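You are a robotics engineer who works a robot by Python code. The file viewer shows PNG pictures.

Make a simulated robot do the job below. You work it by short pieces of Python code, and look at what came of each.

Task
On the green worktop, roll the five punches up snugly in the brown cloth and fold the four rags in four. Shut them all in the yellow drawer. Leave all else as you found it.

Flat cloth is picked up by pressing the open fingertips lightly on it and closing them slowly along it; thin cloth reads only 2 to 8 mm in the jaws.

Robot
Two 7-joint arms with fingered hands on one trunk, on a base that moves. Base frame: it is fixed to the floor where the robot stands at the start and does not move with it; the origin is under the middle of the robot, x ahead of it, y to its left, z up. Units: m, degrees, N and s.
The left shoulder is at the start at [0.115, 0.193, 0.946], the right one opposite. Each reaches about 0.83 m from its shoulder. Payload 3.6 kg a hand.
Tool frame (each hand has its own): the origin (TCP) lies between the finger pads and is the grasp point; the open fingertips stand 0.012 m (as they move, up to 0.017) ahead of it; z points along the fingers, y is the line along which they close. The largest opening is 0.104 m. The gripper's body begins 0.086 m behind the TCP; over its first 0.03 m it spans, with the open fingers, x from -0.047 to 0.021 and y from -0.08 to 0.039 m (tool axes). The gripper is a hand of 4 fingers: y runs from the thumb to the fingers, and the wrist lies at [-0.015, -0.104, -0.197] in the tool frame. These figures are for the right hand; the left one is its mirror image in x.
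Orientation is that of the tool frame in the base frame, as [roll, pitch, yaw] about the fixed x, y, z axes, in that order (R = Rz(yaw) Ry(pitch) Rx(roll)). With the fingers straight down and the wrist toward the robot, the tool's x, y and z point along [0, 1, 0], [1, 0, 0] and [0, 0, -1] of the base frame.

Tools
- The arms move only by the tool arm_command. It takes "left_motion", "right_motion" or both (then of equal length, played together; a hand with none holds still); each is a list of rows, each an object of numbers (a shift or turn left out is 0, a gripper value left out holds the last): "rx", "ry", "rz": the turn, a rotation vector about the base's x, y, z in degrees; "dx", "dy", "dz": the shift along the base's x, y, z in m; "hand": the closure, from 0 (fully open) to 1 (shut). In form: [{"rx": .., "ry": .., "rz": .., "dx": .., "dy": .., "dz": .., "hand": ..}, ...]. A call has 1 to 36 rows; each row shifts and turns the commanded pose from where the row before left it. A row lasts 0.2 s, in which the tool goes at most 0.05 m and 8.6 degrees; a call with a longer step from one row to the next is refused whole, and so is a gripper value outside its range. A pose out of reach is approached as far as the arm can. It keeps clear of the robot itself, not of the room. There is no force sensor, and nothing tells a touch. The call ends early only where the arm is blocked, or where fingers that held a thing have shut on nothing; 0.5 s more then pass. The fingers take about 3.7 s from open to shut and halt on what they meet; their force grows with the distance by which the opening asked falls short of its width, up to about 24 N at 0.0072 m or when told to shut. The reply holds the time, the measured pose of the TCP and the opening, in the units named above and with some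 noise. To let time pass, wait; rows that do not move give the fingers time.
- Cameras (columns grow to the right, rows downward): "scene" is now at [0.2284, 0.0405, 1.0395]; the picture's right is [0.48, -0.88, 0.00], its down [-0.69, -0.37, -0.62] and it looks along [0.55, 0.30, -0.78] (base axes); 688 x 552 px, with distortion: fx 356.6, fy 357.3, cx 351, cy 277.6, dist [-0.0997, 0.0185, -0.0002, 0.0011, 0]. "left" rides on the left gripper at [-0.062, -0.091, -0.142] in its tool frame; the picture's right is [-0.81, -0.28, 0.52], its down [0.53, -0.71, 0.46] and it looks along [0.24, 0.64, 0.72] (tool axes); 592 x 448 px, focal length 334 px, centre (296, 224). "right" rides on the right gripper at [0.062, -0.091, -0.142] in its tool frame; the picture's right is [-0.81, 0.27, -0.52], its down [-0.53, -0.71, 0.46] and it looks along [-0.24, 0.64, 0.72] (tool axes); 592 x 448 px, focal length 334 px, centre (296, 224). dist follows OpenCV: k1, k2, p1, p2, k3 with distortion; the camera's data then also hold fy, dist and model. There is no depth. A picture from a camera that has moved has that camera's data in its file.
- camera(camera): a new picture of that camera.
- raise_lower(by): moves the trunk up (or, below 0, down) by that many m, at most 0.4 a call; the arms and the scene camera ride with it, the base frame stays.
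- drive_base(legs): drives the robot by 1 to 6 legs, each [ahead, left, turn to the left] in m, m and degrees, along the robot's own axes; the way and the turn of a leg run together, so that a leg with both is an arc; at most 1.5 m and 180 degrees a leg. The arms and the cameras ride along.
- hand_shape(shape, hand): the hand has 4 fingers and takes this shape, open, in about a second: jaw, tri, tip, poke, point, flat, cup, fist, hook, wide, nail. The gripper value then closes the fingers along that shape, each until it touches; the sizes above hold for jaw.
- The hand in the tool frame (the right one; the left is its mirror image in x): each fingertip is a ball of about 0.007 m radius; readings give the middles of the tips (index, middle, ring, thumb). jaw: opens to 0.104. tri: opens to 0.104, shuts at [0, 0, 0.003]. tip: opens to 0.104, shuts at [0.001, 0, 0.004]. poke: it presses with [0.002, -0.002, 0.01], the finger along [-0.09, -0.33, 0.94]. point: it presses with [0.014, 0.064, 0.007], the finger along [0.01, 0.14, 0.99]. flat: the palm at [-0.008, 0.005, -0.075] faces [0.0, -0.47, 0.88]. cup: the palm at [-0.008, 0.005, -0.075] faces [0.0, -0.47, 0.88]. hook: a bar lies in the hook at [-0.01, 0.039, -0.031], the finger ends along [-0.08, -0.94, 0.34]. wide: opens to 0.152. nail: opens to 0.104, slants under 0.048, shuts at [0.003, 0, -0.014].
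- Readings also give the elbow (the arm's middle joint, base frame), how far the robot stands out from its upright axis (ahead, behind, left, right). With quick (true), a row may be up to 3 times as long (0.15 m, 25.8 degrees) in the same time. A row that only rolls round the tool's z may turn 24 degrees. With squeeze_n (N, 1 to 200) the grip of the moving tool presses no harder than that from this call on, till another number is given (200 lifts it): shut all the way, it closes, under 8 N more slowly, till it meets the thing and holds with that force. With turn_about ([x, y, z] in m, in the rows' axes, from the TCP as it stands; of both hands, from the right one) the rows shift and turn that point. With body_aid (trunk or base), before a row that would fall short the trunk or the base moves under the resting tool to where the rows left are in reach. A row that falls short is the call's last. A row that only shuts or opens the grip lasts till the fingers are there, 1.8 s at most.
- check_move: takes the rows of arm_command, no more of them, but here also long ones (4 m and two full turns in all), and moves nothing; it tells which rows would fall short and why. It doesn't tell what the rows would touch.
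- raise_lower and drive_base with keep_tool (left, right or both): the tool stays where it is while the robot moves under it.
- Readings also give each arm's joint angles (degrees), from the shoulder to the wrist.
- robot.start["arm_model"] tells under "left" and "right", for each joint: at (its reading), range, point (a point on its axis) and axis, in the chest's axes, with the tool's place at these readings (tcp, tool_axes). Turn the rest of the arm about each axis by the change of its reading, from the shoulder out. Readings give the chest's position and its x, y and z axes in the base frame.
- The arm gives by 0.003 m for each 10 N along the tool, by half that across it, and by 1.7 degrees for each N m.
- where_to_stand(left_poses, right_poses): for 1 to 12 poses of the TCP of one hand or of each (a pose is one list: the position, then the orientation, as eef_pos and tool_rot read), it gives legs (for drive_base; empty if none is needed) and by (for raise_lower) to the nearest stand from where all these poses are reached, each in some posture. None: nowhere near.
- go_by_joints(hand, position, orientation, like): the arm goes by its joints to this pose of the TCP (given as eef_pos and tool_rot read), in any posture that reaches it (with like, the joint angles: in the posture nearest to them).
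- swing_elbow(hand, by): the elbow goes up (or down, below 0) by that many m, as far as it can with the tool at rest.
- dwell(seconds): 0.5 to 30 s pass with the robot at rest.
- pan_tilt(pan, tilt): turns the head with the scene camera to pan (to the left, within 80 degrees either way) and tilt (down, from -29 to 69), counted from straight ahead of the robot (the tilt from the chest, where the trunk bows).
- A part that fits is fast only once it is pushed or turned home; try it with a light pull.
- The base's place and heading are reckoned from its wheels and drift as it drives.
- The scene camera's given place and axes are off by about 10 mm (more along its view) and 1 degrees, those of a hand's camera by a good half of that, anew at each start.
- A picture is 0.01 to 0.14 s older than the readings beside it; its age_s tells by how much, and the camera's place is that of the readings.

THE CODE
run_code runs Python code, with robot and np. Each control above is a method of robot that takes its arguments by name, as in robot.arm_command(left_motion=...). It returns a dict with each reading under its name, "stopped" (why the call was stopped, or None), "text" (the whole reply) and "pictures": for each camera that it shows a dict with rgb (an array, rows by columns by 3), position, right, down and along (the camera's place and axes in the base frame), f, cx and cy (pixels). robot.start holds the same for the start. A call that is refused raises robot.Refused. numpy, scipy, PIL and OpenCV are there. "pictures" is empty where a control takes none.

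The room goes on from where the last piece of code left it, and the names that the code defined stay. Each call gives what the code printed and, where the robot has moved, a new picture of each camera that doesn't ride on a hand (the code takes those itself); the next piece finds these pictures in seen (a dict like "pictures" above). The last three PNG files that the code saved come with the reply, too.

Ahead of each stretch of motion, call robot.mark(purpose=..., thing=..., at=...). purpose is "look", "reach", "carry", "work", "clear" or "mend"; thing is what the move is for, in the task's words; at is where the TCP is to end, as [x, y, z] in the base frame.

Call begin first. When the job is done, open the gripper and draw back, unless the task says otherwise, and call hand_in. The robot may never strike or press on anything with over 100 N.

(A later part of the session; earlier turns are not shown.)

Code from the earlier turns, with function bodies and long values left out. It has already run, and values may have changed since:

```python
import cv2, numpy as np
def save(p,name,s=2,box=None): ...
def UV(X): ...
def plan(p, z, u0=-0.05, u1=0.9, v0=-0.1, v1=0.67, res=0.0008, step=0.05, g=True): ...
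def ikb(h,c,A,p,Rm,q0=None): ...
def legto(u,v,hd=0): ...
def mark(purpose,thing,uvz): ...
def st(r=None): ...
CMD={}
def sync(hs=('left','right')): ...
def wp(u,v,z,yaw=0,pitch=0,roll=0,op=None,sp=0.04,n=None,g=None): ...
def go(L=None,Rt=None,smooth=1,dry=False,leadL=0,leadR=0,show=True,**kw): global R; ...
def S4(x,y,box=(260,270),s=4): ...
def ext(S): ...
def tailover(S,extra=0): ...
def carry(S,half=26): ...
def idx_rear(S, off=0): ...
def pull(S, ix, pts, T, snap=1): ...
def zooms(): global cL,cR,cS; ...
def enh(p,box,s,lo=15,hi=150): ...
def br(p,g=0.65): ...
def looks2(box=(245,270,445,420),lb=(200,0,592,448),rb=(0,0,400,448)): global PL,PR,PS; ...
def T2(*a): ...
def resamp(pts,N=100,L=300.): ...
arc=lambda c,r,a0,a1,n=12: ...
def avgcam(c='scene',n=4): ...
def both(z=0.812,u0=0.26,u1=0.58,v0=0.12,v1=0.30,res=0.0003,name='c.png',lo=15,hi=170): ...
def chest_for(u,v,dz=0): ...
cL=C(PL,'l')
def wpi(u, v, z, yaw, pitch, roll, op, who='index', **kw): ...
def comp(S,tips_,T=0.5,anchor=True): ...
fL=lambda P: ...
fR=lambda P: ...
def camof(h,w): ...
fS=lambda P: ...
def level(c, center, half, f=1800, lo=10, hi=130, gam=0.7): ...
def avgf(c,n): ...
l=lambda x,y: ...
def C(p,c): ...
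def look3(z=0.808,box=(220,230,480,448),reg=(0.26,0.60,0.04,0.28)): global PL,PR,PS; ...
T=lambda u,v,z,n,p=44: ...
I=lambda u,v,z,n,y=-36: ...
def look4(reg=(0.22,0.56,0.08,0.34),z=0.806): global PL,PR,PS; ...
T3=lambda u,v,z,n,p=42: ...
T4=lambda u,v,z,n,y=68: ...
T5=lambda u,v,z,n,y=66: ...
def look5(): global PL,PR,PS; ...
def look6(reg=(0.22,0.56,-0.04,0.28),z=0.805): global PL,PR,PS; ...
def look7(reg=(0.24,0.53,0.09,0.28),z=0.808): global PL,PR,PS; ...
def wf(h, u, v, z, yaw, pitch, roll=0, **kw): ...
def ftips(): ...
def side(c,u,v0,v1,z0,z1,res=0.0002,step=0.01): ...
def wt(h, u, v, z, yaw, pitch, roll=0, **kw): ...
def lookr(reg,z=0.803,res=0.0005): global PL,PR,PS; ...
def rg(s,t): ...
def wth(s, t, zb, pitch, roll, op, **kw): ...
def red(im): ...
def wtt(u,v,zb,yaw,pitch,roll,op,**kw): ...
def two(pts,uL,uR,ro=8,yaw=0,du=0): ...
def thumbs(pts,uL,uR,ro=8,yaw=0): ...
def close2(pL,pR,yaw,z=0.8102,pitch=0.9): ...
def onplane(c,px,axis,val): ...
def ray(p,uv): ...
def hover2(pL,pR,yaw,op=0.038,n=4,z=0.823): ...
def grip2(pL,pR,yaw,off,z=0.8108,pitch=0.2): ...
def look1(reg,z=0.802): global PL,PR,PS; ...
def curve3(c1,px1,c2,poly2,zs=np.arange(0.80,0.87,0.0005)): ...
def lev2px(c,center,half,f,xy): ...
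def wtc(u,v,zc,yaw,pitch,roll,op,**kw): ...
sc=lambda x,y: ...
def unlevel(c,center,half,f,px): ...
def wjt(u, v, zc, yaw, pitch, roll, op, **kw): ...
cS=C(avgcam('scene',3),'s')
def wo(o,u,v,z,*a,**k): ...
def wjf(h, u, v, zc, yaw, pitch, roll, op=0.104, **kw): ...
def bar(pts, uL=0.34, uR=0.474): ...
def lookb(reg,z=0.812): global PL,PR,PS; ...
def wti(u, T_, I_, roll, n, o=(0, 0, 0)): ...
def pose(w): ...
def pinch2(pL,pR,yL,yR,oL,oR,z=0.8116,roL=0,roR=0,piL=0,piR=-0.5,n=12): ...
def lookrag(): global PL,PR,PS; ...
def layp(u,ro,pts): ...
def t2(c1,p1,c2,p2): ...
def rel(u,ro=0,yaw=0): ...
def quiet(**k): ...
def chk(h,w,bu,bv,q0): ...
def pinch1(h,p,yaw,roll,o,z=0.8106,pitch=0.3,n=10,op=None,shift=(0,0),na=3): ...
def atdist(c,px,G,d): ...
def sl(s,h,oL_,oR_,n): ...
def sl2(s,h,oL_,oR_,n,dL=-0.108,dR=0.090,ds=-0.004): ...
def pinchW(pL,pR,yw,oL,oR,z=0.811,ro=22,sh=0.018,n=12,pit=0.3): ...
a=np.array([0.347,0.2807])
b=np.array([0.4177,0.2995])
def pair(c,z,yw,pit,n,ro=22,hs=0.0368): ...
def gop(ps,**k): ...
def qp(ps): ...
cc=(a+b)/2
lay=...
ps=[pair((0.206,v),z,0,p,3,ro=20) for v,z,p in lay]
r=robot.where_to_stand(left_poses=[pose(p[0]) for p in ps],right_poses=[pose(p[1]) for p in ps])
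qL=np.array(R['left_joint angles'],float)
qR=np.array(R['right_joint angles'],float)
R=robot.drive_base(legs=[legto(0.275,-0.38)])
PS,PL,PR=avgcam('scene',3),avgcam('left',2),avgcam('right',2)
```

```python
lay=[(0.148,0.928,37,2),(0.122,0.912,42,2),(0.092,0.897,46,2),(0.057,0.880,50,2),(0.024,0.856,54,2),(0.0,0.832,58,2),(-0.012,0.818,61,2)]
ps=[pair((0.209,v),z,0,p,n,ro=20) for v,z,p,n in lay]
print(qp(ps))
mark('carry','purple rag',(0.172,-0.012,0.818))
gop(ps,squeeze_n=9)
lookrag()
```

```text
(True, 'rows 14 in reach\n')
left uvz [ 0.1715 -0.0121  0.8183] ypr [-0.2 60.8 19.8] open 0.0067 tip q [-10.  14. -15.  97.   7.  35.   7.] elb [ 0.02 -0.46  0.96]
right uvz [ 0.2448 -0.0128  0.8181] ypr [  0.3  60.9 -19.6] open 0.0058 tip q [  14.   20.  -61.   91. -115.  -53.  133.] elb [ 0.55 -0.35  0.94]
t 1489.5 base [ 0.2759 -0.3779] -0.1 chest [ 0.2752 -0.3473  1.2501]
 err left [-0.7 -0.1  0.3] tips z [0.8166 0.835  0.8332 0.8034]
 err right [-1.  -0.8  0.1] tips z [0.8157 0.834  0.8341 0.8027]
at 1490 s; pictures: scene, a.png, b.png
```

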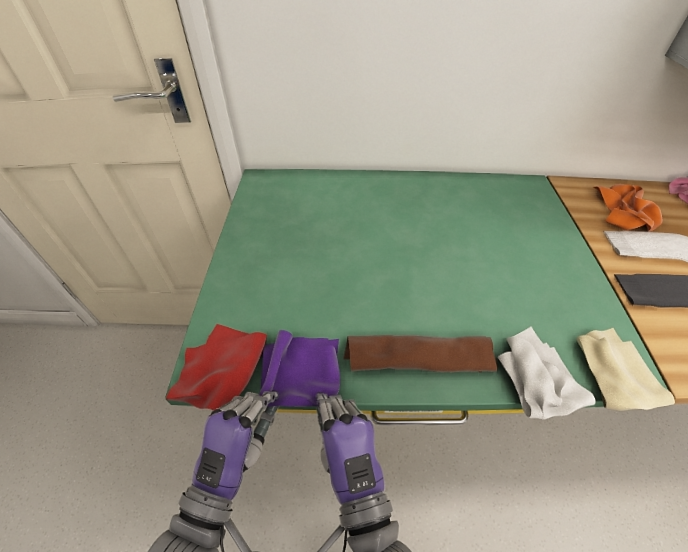

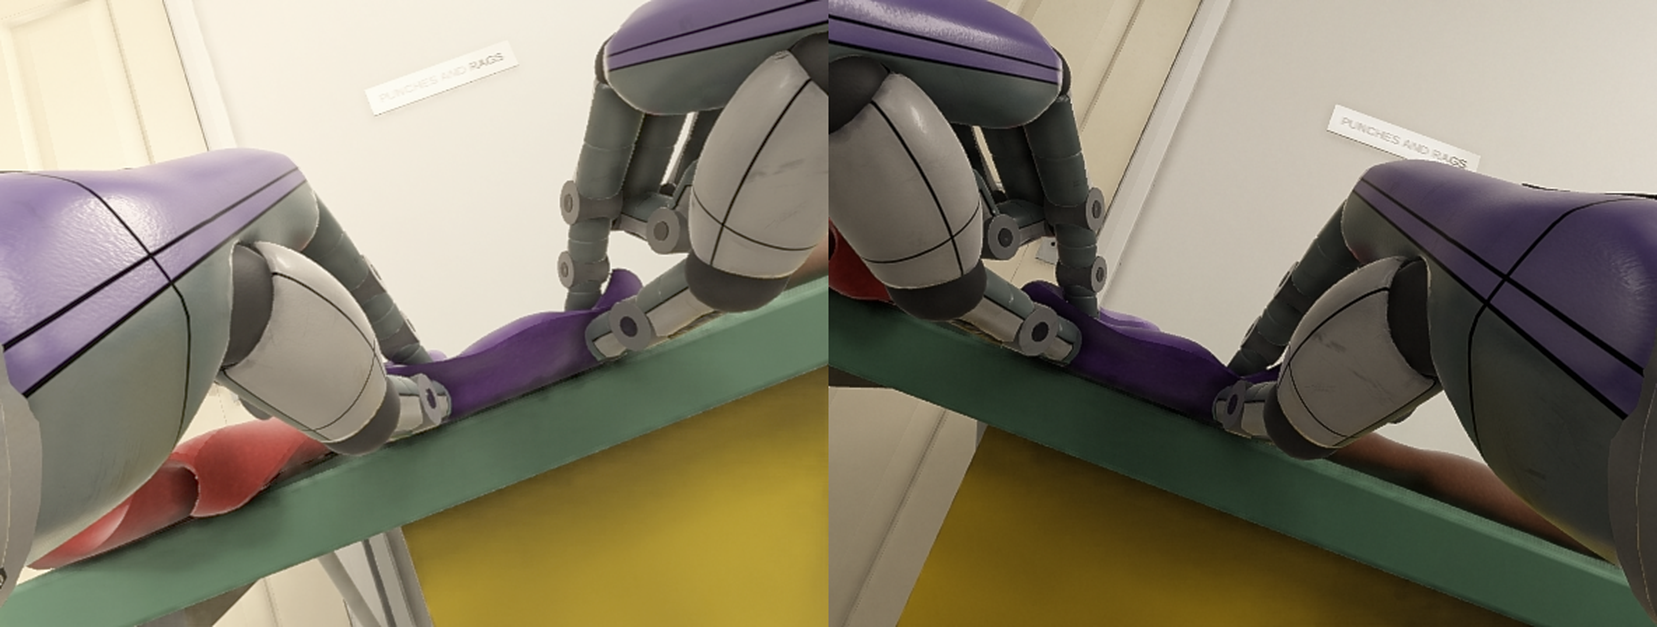

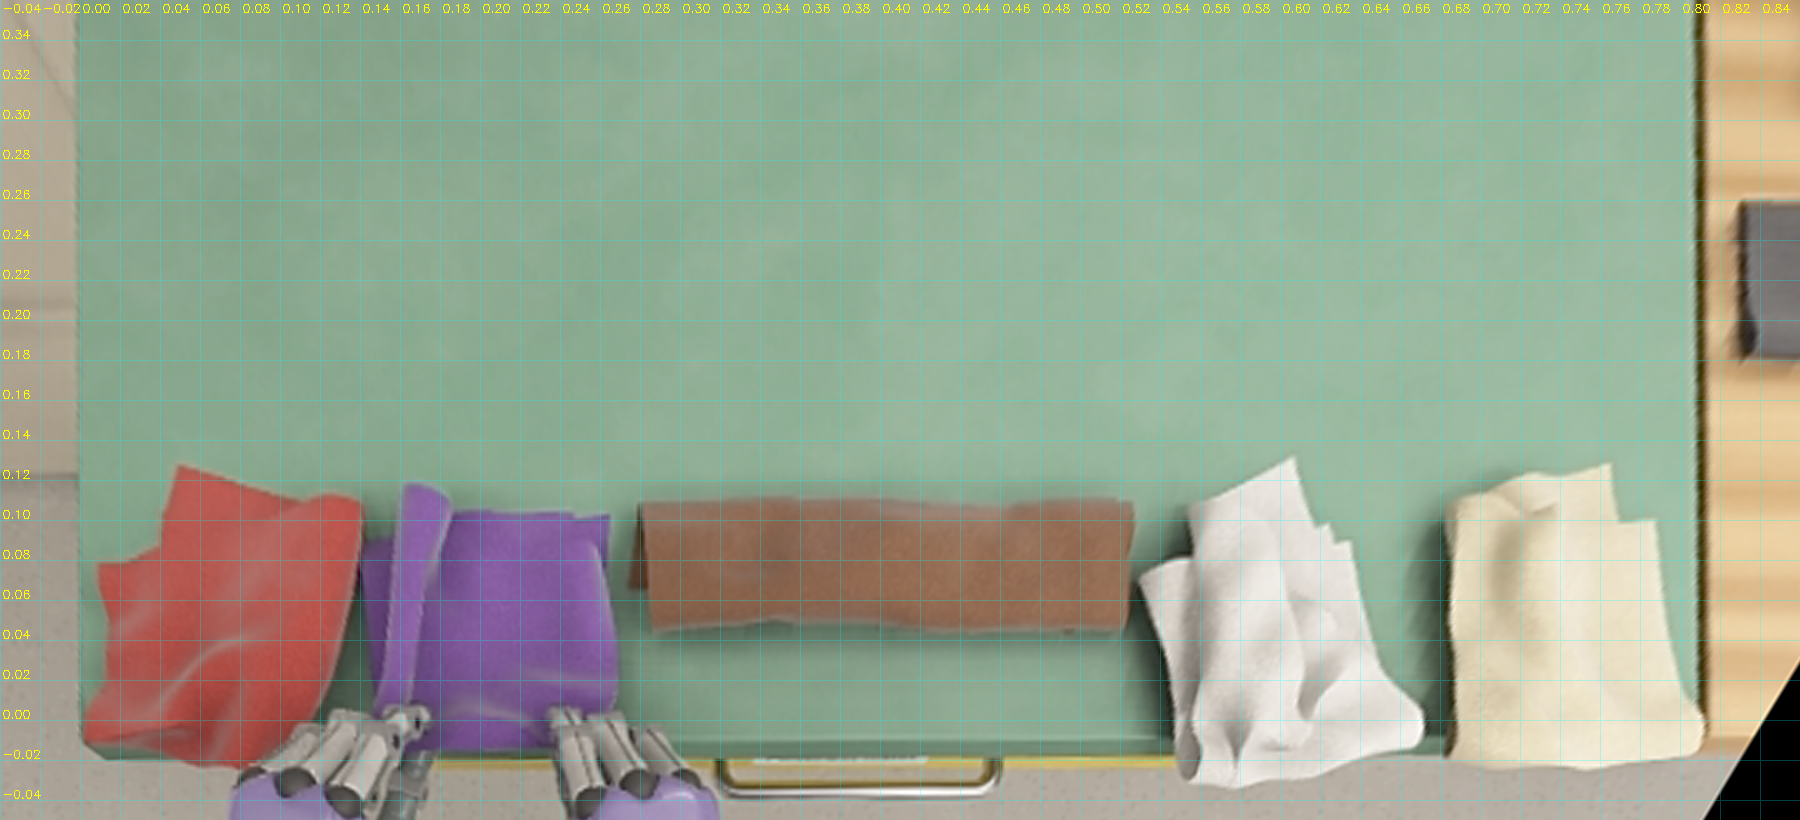

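```python
def pairo(c,z,yw,pit,n,op,ro=20,hs=0.0368):
    p=pair(c,z,yw,pit,n,ro,hs)
    for w in p: w['g']=float(1-op/0.104)
    return p
ps=[pair((0.209,-0.016),0.817,0,61,1,ro=20),pairo((0.209,-0.018),0.817,0,61,5,0.026),pairo((0.209,-0.055),0.822,0,60,3,0.034),pairo((0.215,-0.07),0.85,0,54,3,0.04,hs=0.05)]
print(qp(ps))
mark('clear','purple rag',(0.165,-0.07,0.85))
gop(ps,squeeze_n=7)
lookrag()
save(br(PS)['rgb'],'c.png',6,(155,300,375,430))
```

```text
(True, 'rows 12 in reach\n')
left uvz [ 0.1641 -0.0696  0.8503] ypr [-0.3 53.9 19.8] open 0.0383 tip q [-24.  16. -12. 114.   9.  25.   6.] elb [ 0.   -0.52  1.01]
right uvz [ 0.2641 -0.0712  0.8503] ypr [  0.4  54.  -19.5] open 0.0386 tip q [   3.   28.  -59.  110. -106.  -49.  121.] elb [ 0.59 -0.4   0.96]
t 1493.5 base [ 0.2759 -0.3779] -0.1 chest [ 0.2751 -0.3472  1.2501]
 err left [-0.9  0.4  0.3] tips z [0.8628 0.864  0.8632 0.8184]
 err right [-0.9 -1.2  0.3] tips z [0.8629 0.8657 0.8637 0.8186]
at 1493 s; pictures: scene, a.png, b.png, c.png
```

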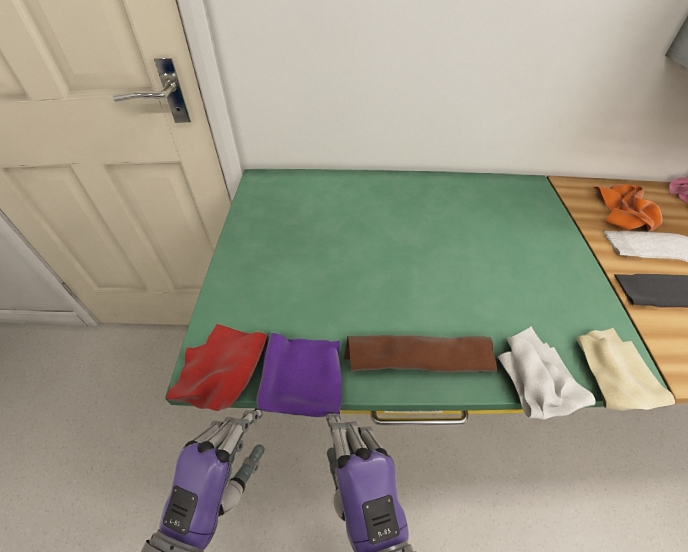

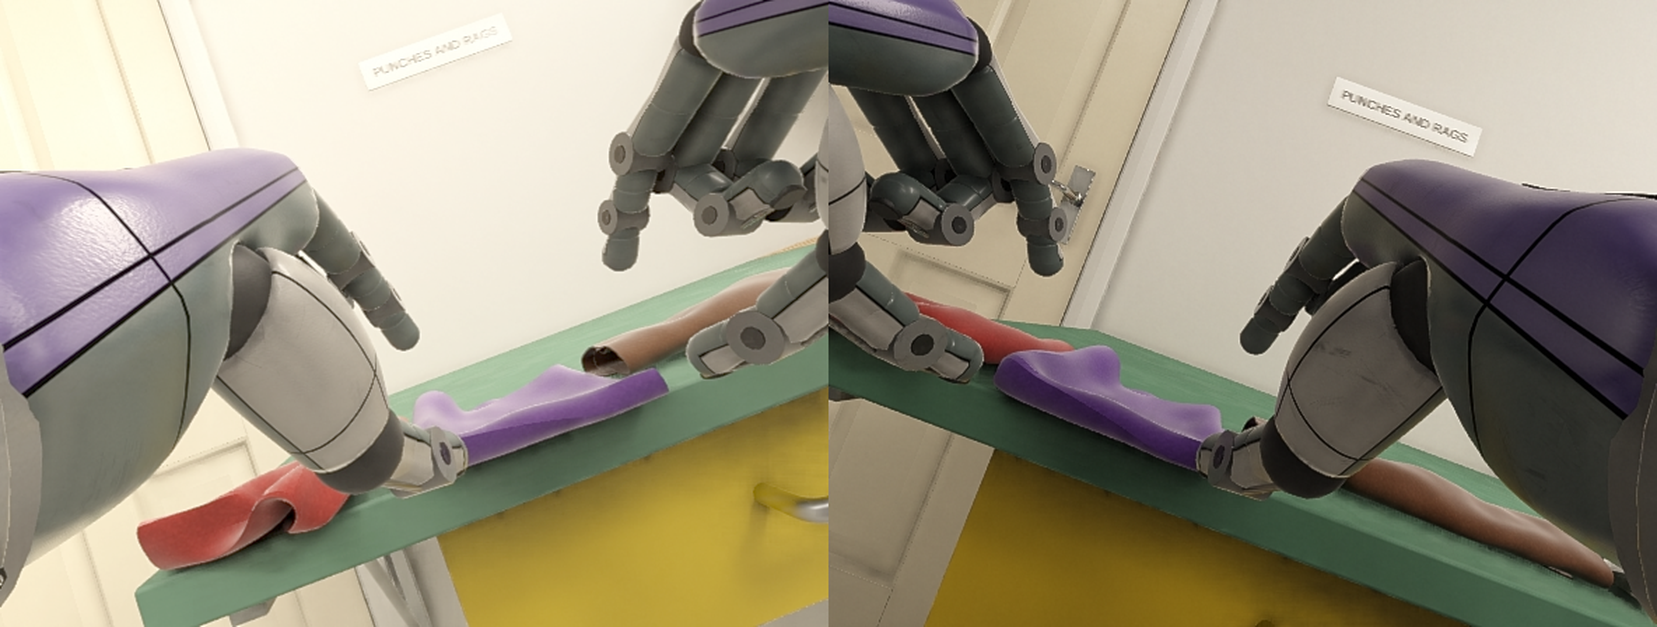

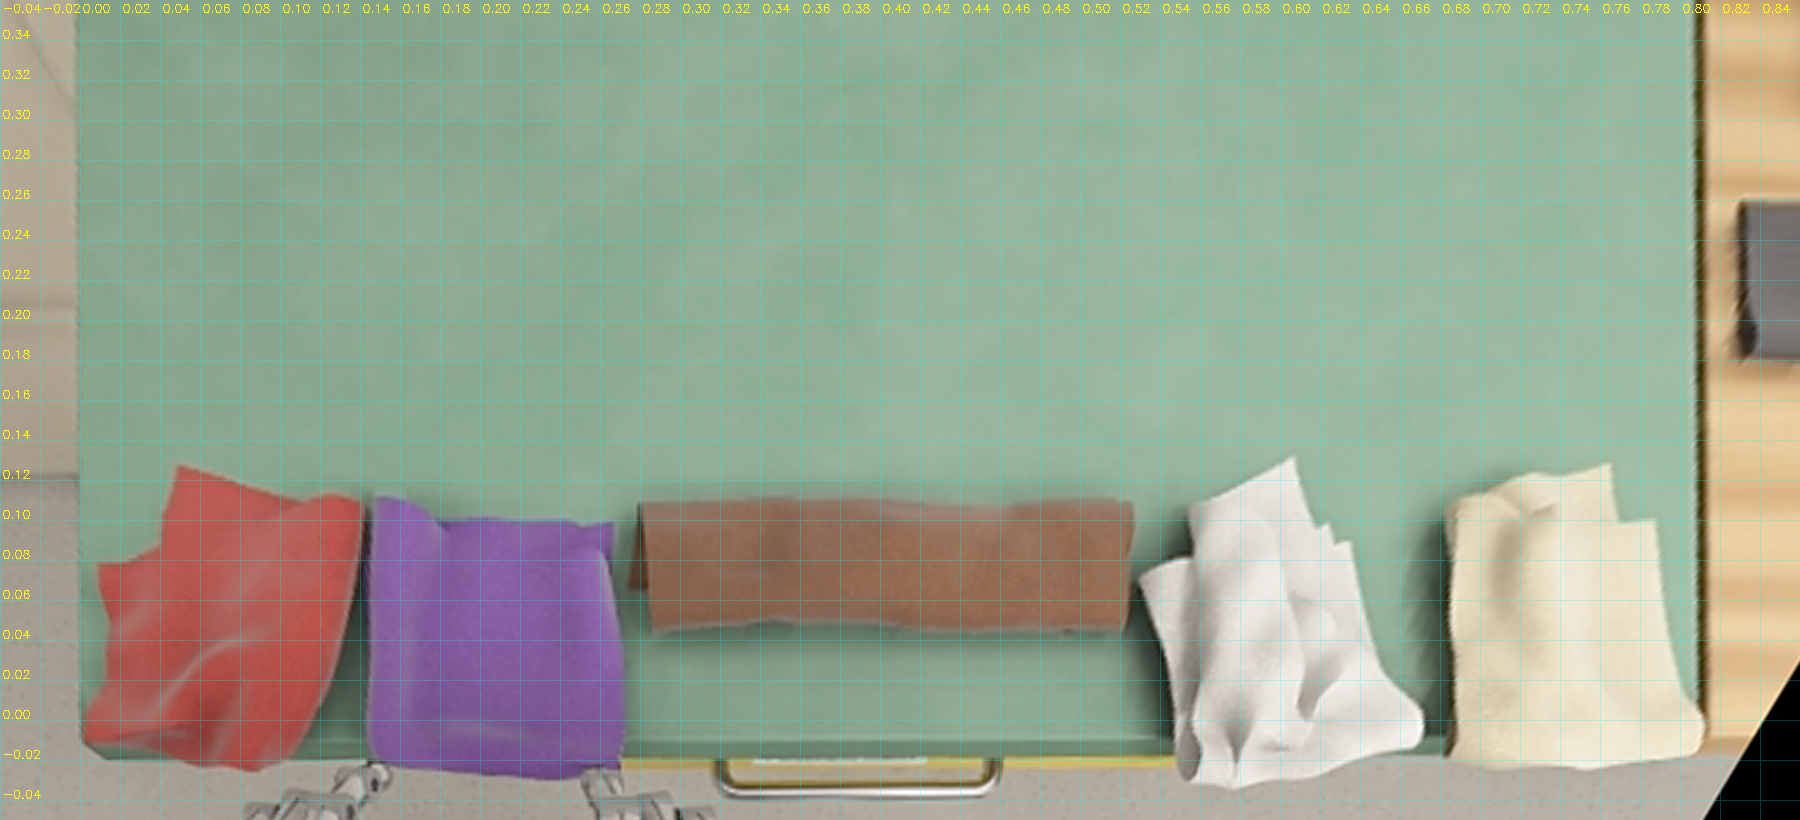

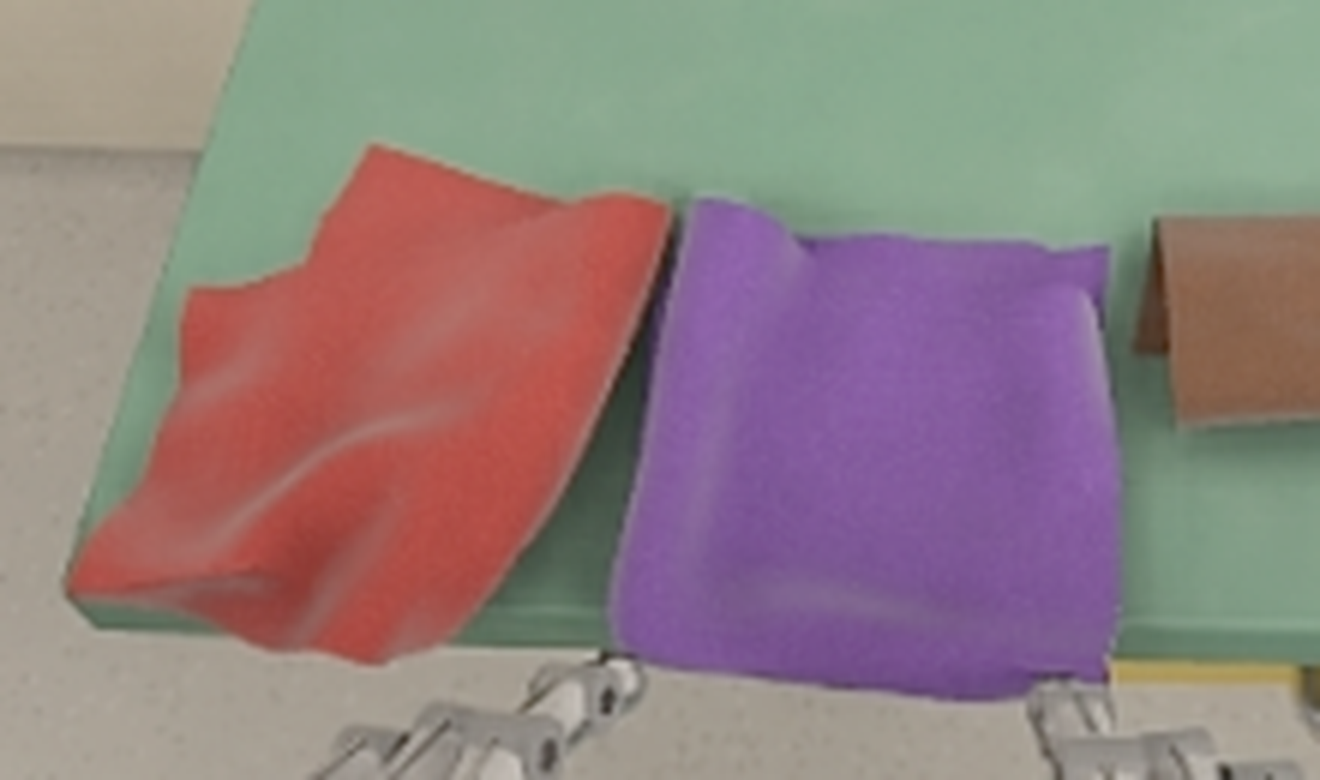

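```python
st()
PS,PL,PR=avgcam('scene',6),avgcam('left',4),avgcam('right',3);zooms()
save(br(PS)['rgb'],'c.png',7,(480,310,688,435))
save(br(PL,0.7)['rgb'],'a.png',6,(80,300,300,430))
```

```text
left uvz [ 0.1641 -0.0696  0.8503] ypr [-0.3 53.9 19.8] open 0.0383 tip q [-24.  16. -12. 114.   9.  25.   6.] elb [ 0.   -0.52  1.01]
right uvz [ 0.2641 -0.0712  0.8503] ypr [  0.4  54.  -19.5] open 0.0386 tip q [   3.   28.  -59.  110. -106.  -49.  121.] elb [ 0.59 -0.4   0.96]
t 1493.5 base [ 0.2759 -0.3779] -0.1 chest [ 0.2751 -0.3472  1.2501]
at 1493 s; pictures: c.png, a.png
```

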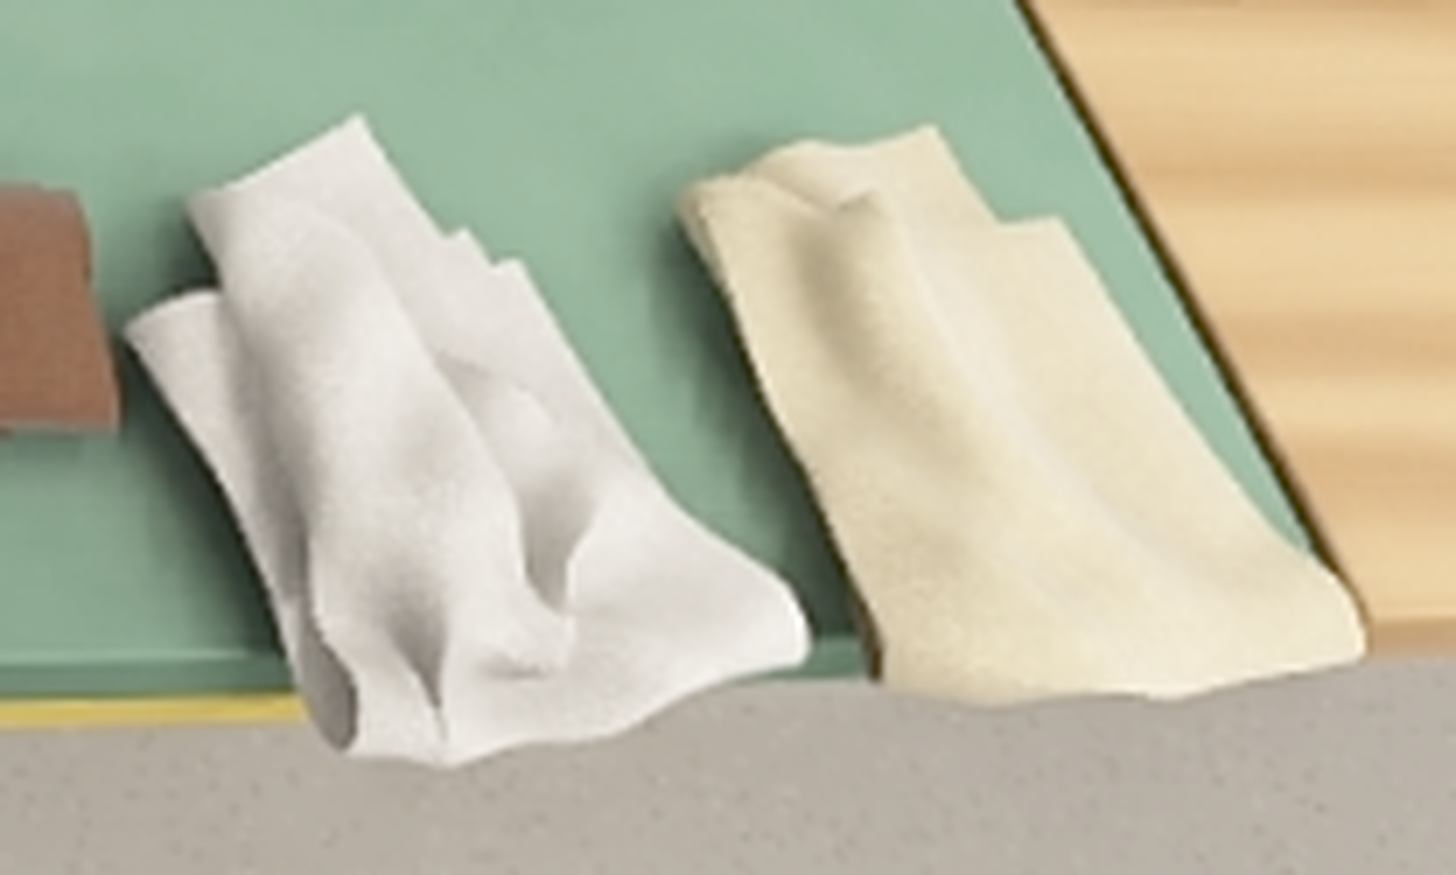

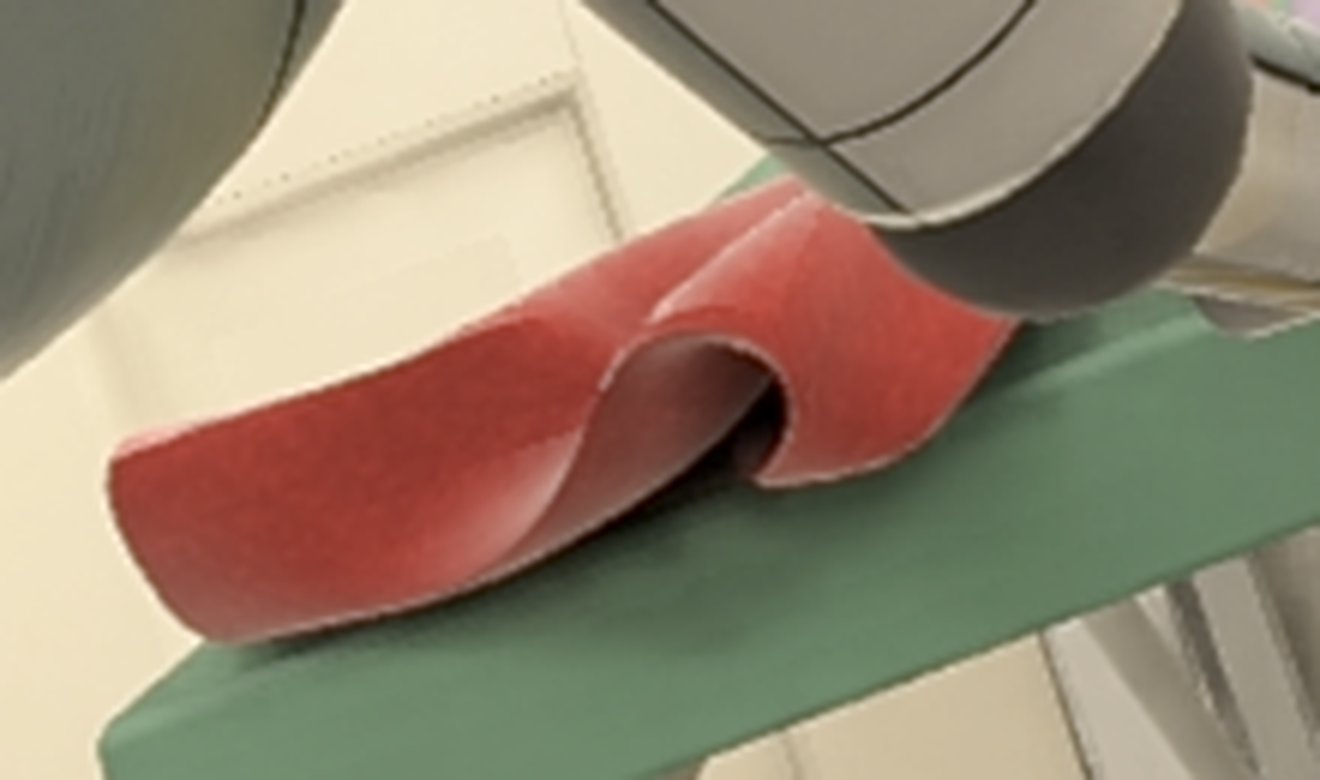

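```python
L=[wp(0.13,-0.05,0.885,0,42,14,op=0.04,n=3),wp(0.06,0.02,0.885,3,18,5,n=4),wp(0.026,0.052,0.845,5,0.3,0,n=4),wp(0.026,0.052,0.845,5,0.3,0,n=1)]
Rt=[wp(0.30,-0.055,0.89,4,46,-16,op=0.042,n=3),wp(0.40,0.0,0.93,15,32,-8,n=4),wp(0.46,0.04,0.93,22,24,-4,n=5)]
print(quiet(L=L,Rt=Rt))
mark('mend','red rag',(0.026,0.052,0.811))
go(L=L,Rt=Rt,squeeze_n=7)
oL=UV(R['left_eef_pos'])-UV(CMD['left'][0])
PS,PL,PR=avgcam('scene',3),avgcam('left',4),avgcam('right',2);zooms()
save(br(PL,0.7)['rgb'],'a.png',2.6)
save(plan(br(cL,0.7),0.806,-0.03,0.18,-0.04,0.16,res=0.00025,step=0.01),'b.png',1.2)
```

```text
(True, 'rows 12 in reach\n')
left uvz [0.0251 0.0519 0.8455] ypr [5.2 0.2 0.1] open 0.0383 tip q [ 16.  18.   2. 122.  11. -79.  13.] elb [-0.01 -0.32  0.94]
right uvz [0.4596 0.0392 0.9304] ypr [21.9 23.8 -3.9] open 0.0406 tip q [ 29.  74. -43. 133.   1. -32.  68.] elb [ 0.76 -0.29  1.14]
t 1496.4 base [ 0.2759 -0.3779] -0.1 chest [ 0.2751 -0.3473  1.2498]
 err left [-0.9 -0.1  0.5] tips z [0.8346 0.8857 0.8936 0.8352]
 err right [-0.4 -0.8  0.4] tips z [0.9316 0.9648 0.9698 0.9081]
at 1496 s; pictures: scene, a.png, b.png
```

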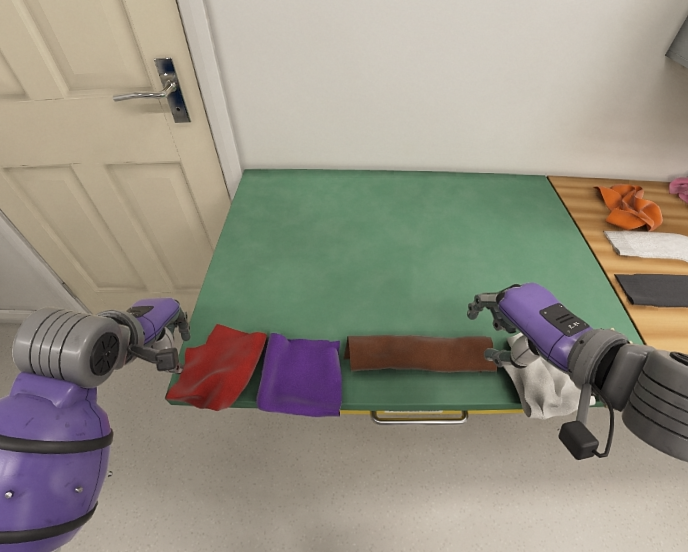

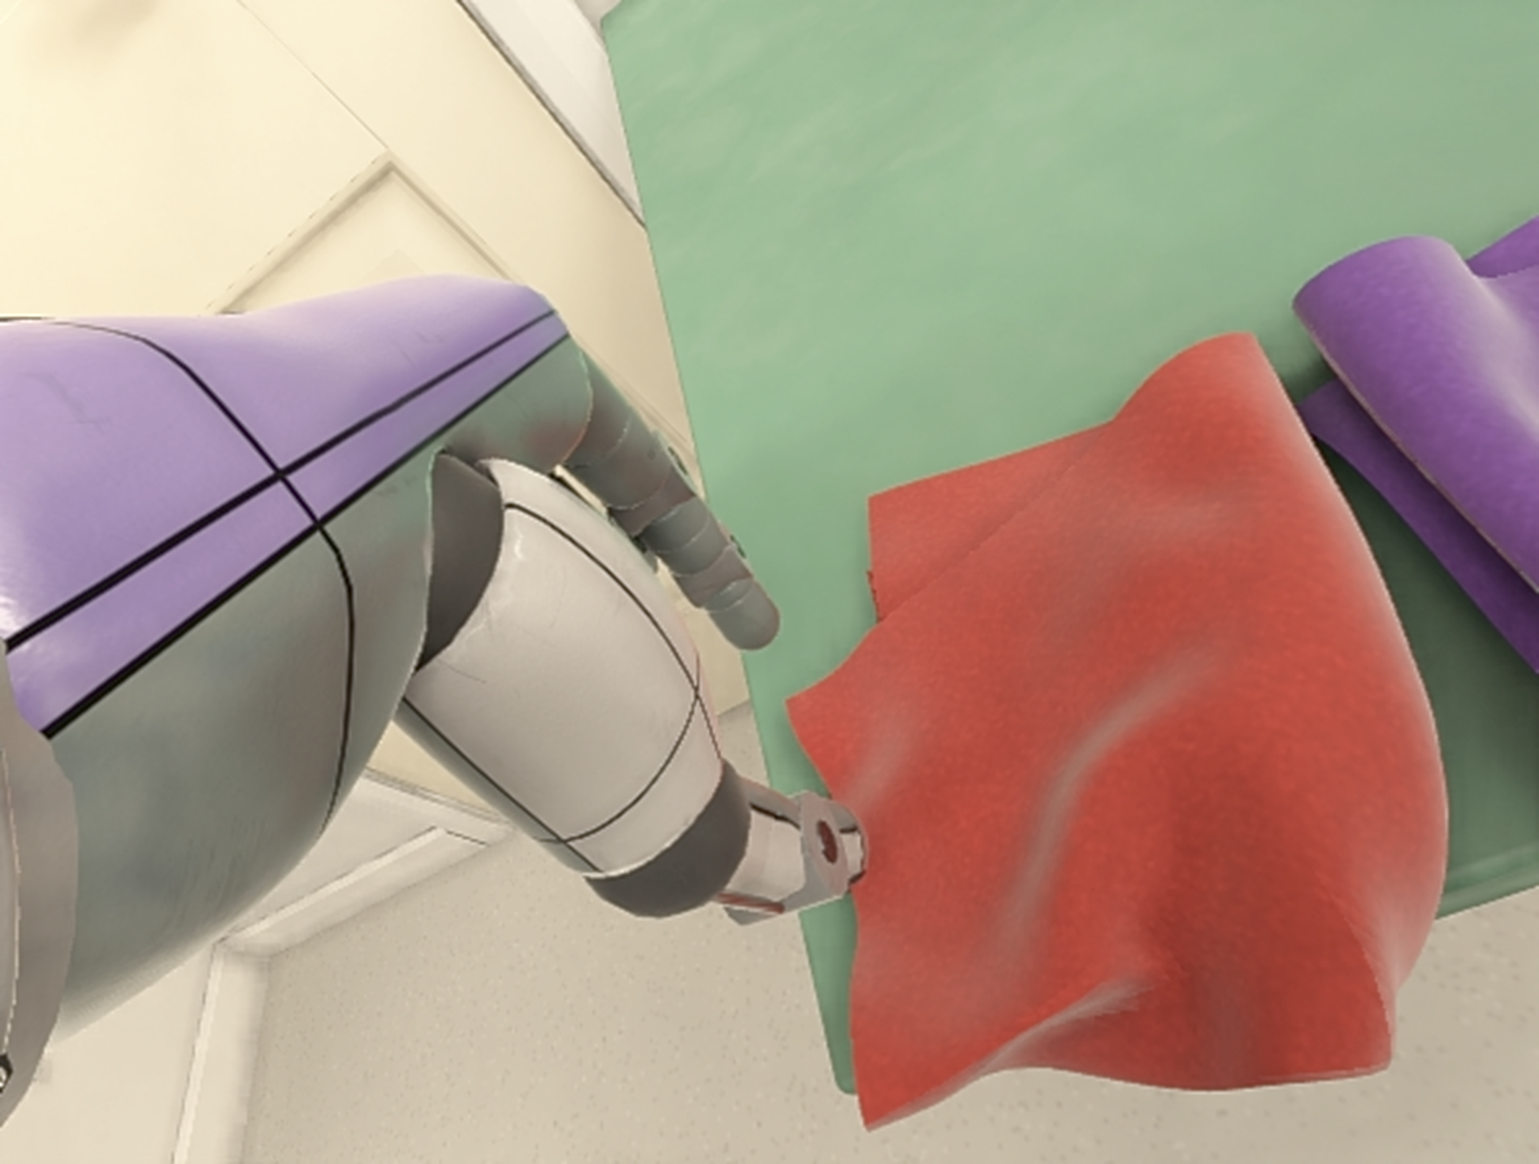

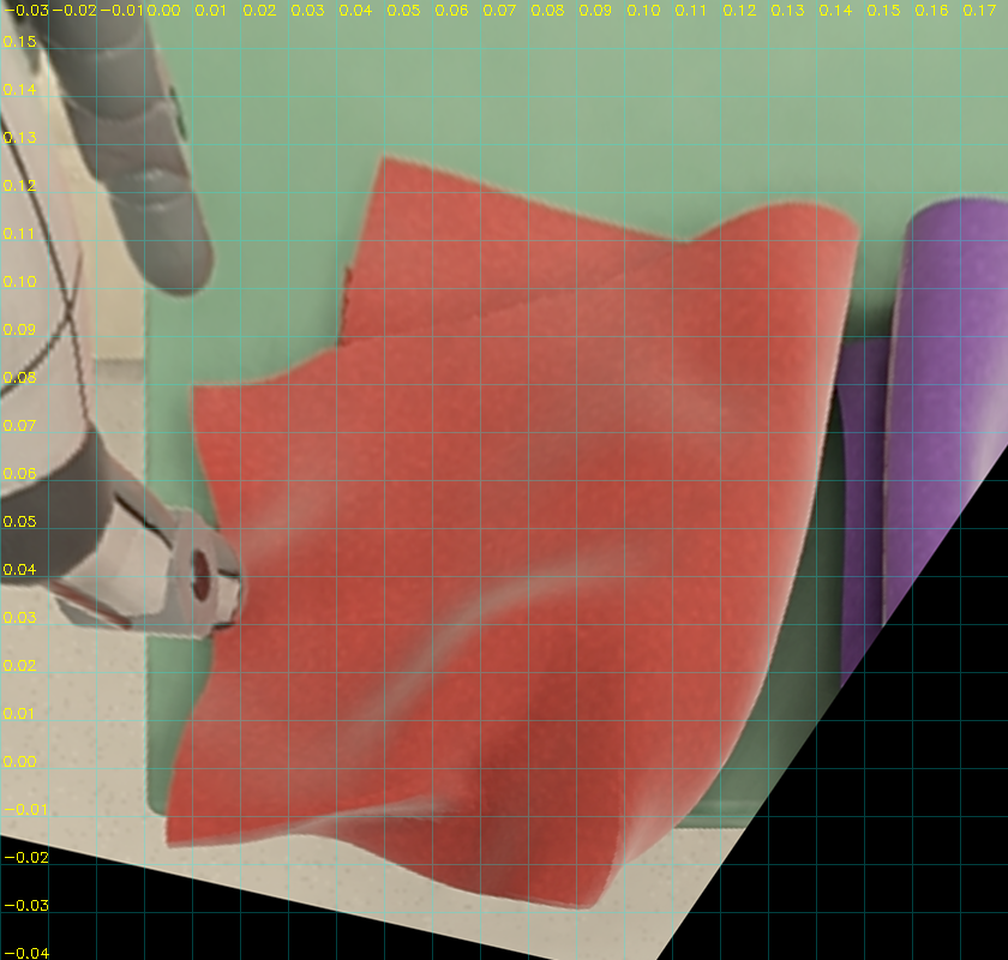

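```python
pinch1('left',(0.0235,0.0585),-12,0,oL,z=0.8122,pitch=-1.5,n=10,op=0.040,shift=(-0.0035,-0.017),na=3)
PS,PL=avgcam('scene',3),avgcam('left',4);zooms()
save(br(PL,0.7)['rgb'],'a.png',2.6)
```

```text
left [[0.0298, 0.0849, 0.8087], [0.0143, 0.0575, 0.8607], [-0.0017, 0.0584, 0.8688], [0.0179, 0.0309, 0.8109]]
right [[0.4484, 0.0636, 0.9386], [0.4784, 0.0239, 0.9718], [0.4967, 0.0238, 0.9768], [0.4681, 0.0152, 0.9151]]
left uvz [0.0209 0.0421 0.8129] ypr [-11.8  -1.6  -0. ] open 0.0075 tip q [ 13.  26.   1. 115.  27. -70.  -2.] elb [-0.05 -0.33  0.96]
right uvz [0.4594 0.0391 0.9303] ypr [21.9 23.9 -4. ] open 0.0406 tip q [ 29.  74. -43. 134.   1. -32.  68.] elb [ 0.76 -0.29  1.14]
t 1500.7 base [ 0.2759 -0.3779] -0.1 chest [ 0.2752 -0.3471  1.2497]
 err left [-0.1  0.5  0.7] tips z [0.8033 0.8648 0.8719 0.8045]
left [[0.0246, 0.0466, 0.8103], [0.0133, 0.0435, 0.8718], [-0.0039, 0.0446, 0.8789], [0.0204, 0.0338, 0.8115]]
right [[0.4483, 0.0637, 0.9385], [0.4784, 0.024, 0.9717], [0.4967, 0.0239, 0.9766], [0.468, 0.0154, 0.915]]
at 1501 s; pictures: scene, a.png
```

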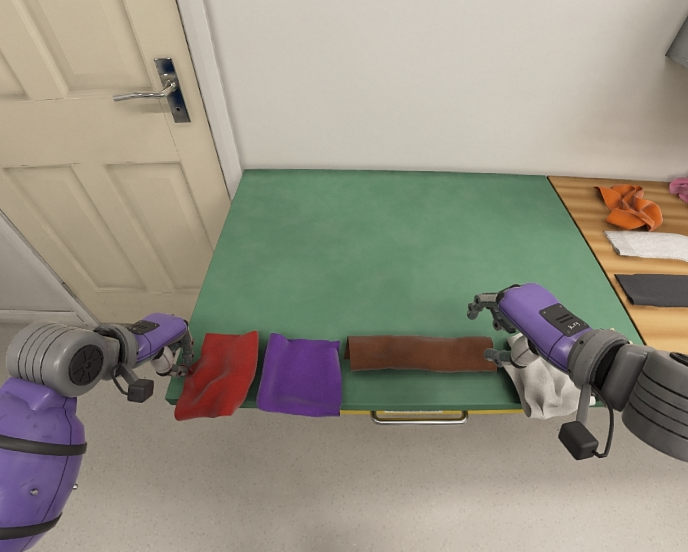

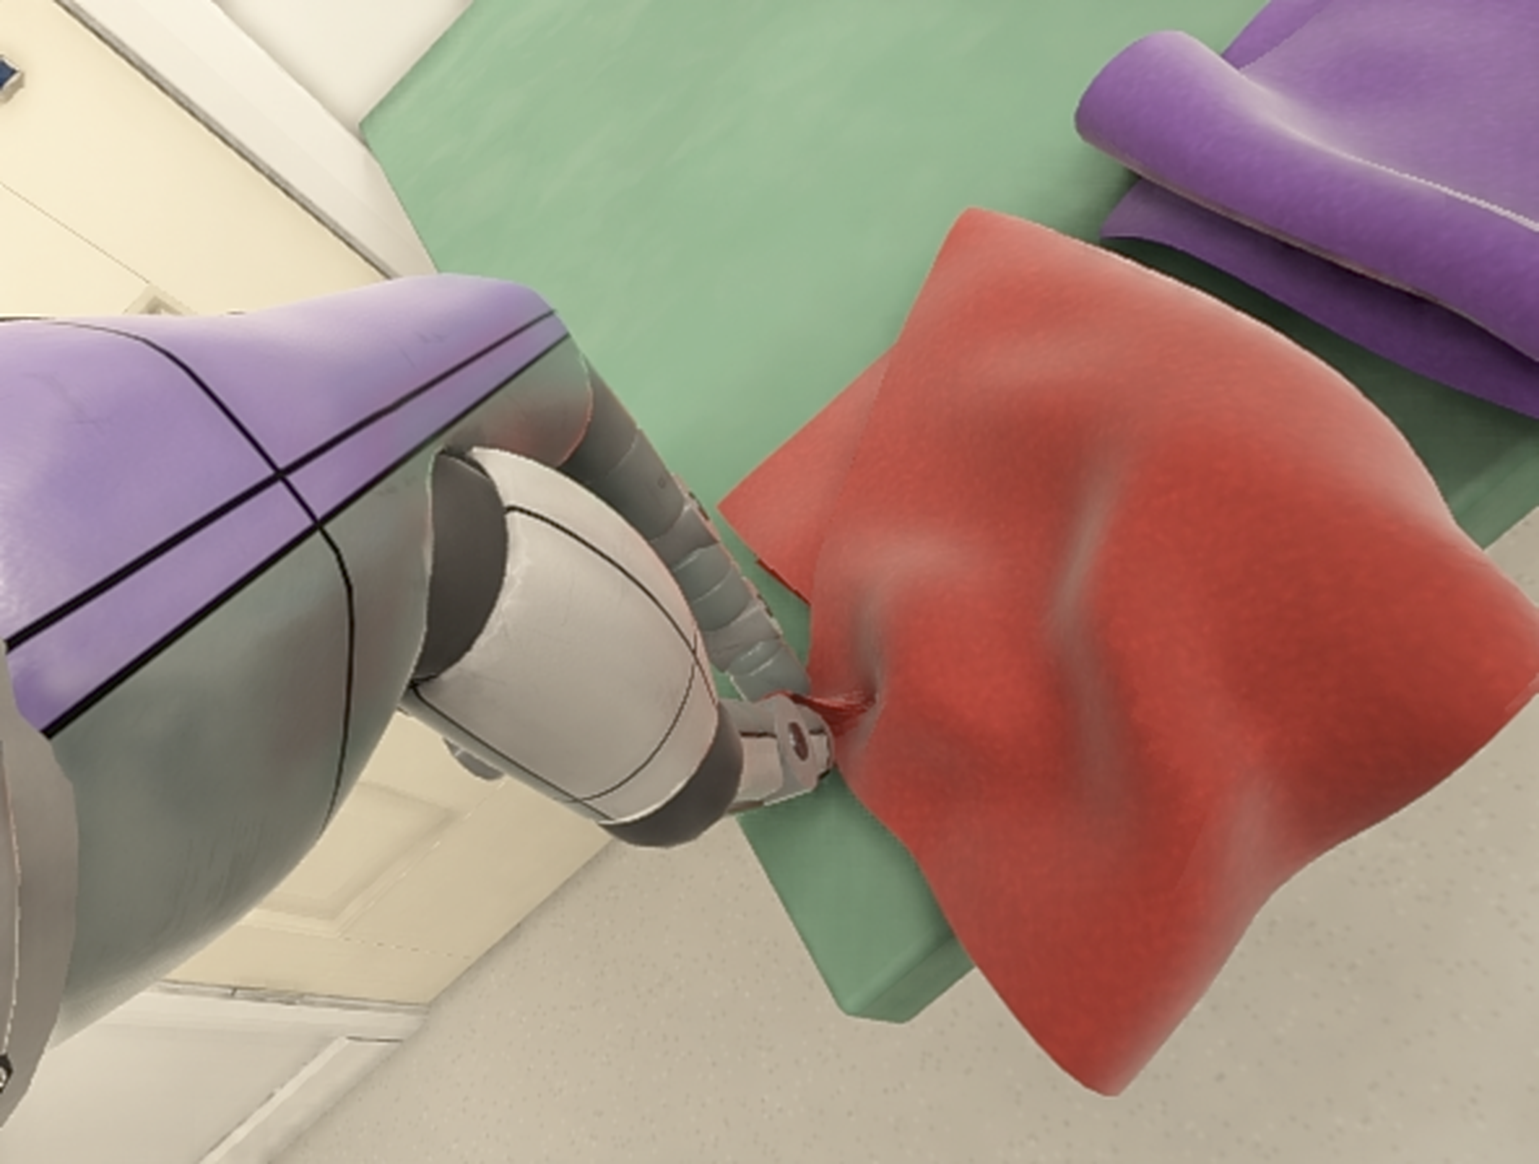

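```python
L=[wp(0.022,0.06,0.826,-12,0,0,n=2),wp(0.04,0.16,0.835,-18,4,0,n=4),wp(0.085,0.265,0.86,-30,10,0,n=5)]
print(quiet(L=L))
mark('mend','red rag',(0.085,0.265,0.86))
go(L=L,squeeze_n=8)
PS,PL=avgcam('scene',4),avgcam('left',3);zooms()
save(br(PL,0.7)['rgb'],'a.png',2.2)
save(plan(br(cS),0.806,-0.04,0.36,-0.04,0.36,res=0.0004,step=0.02),'b.png',1.1)
```

```text
(True, 'rows 11 in reach\n')
left uvz [0.0851 0.2655 0.86  ] ypr [-30.   10.    0.1] open 0.0055 tip q [ 55.  19. -13.  68.  45. -58. -30.] elb [-0.01 -0.13  1.01]
right uvz [0.4595 0.0392 0.9303] ypr [21.9 23.8 -3.9] open 0.0406 tip q [ 29.  74. -43. 134.   1. -32.  68.] elb [ 0.76 -0.29  1.14]
t 1504.1 base [ 0.2759 -0.3779] -0.1 chest [ 0.2752 -0.3471  1.2498]
 err left [0.1 0.5 0. ] tips z [0.8513 0.9107 0.9171 0.8497]
at 1504 s; pictures: scene, a.png, b.png
```

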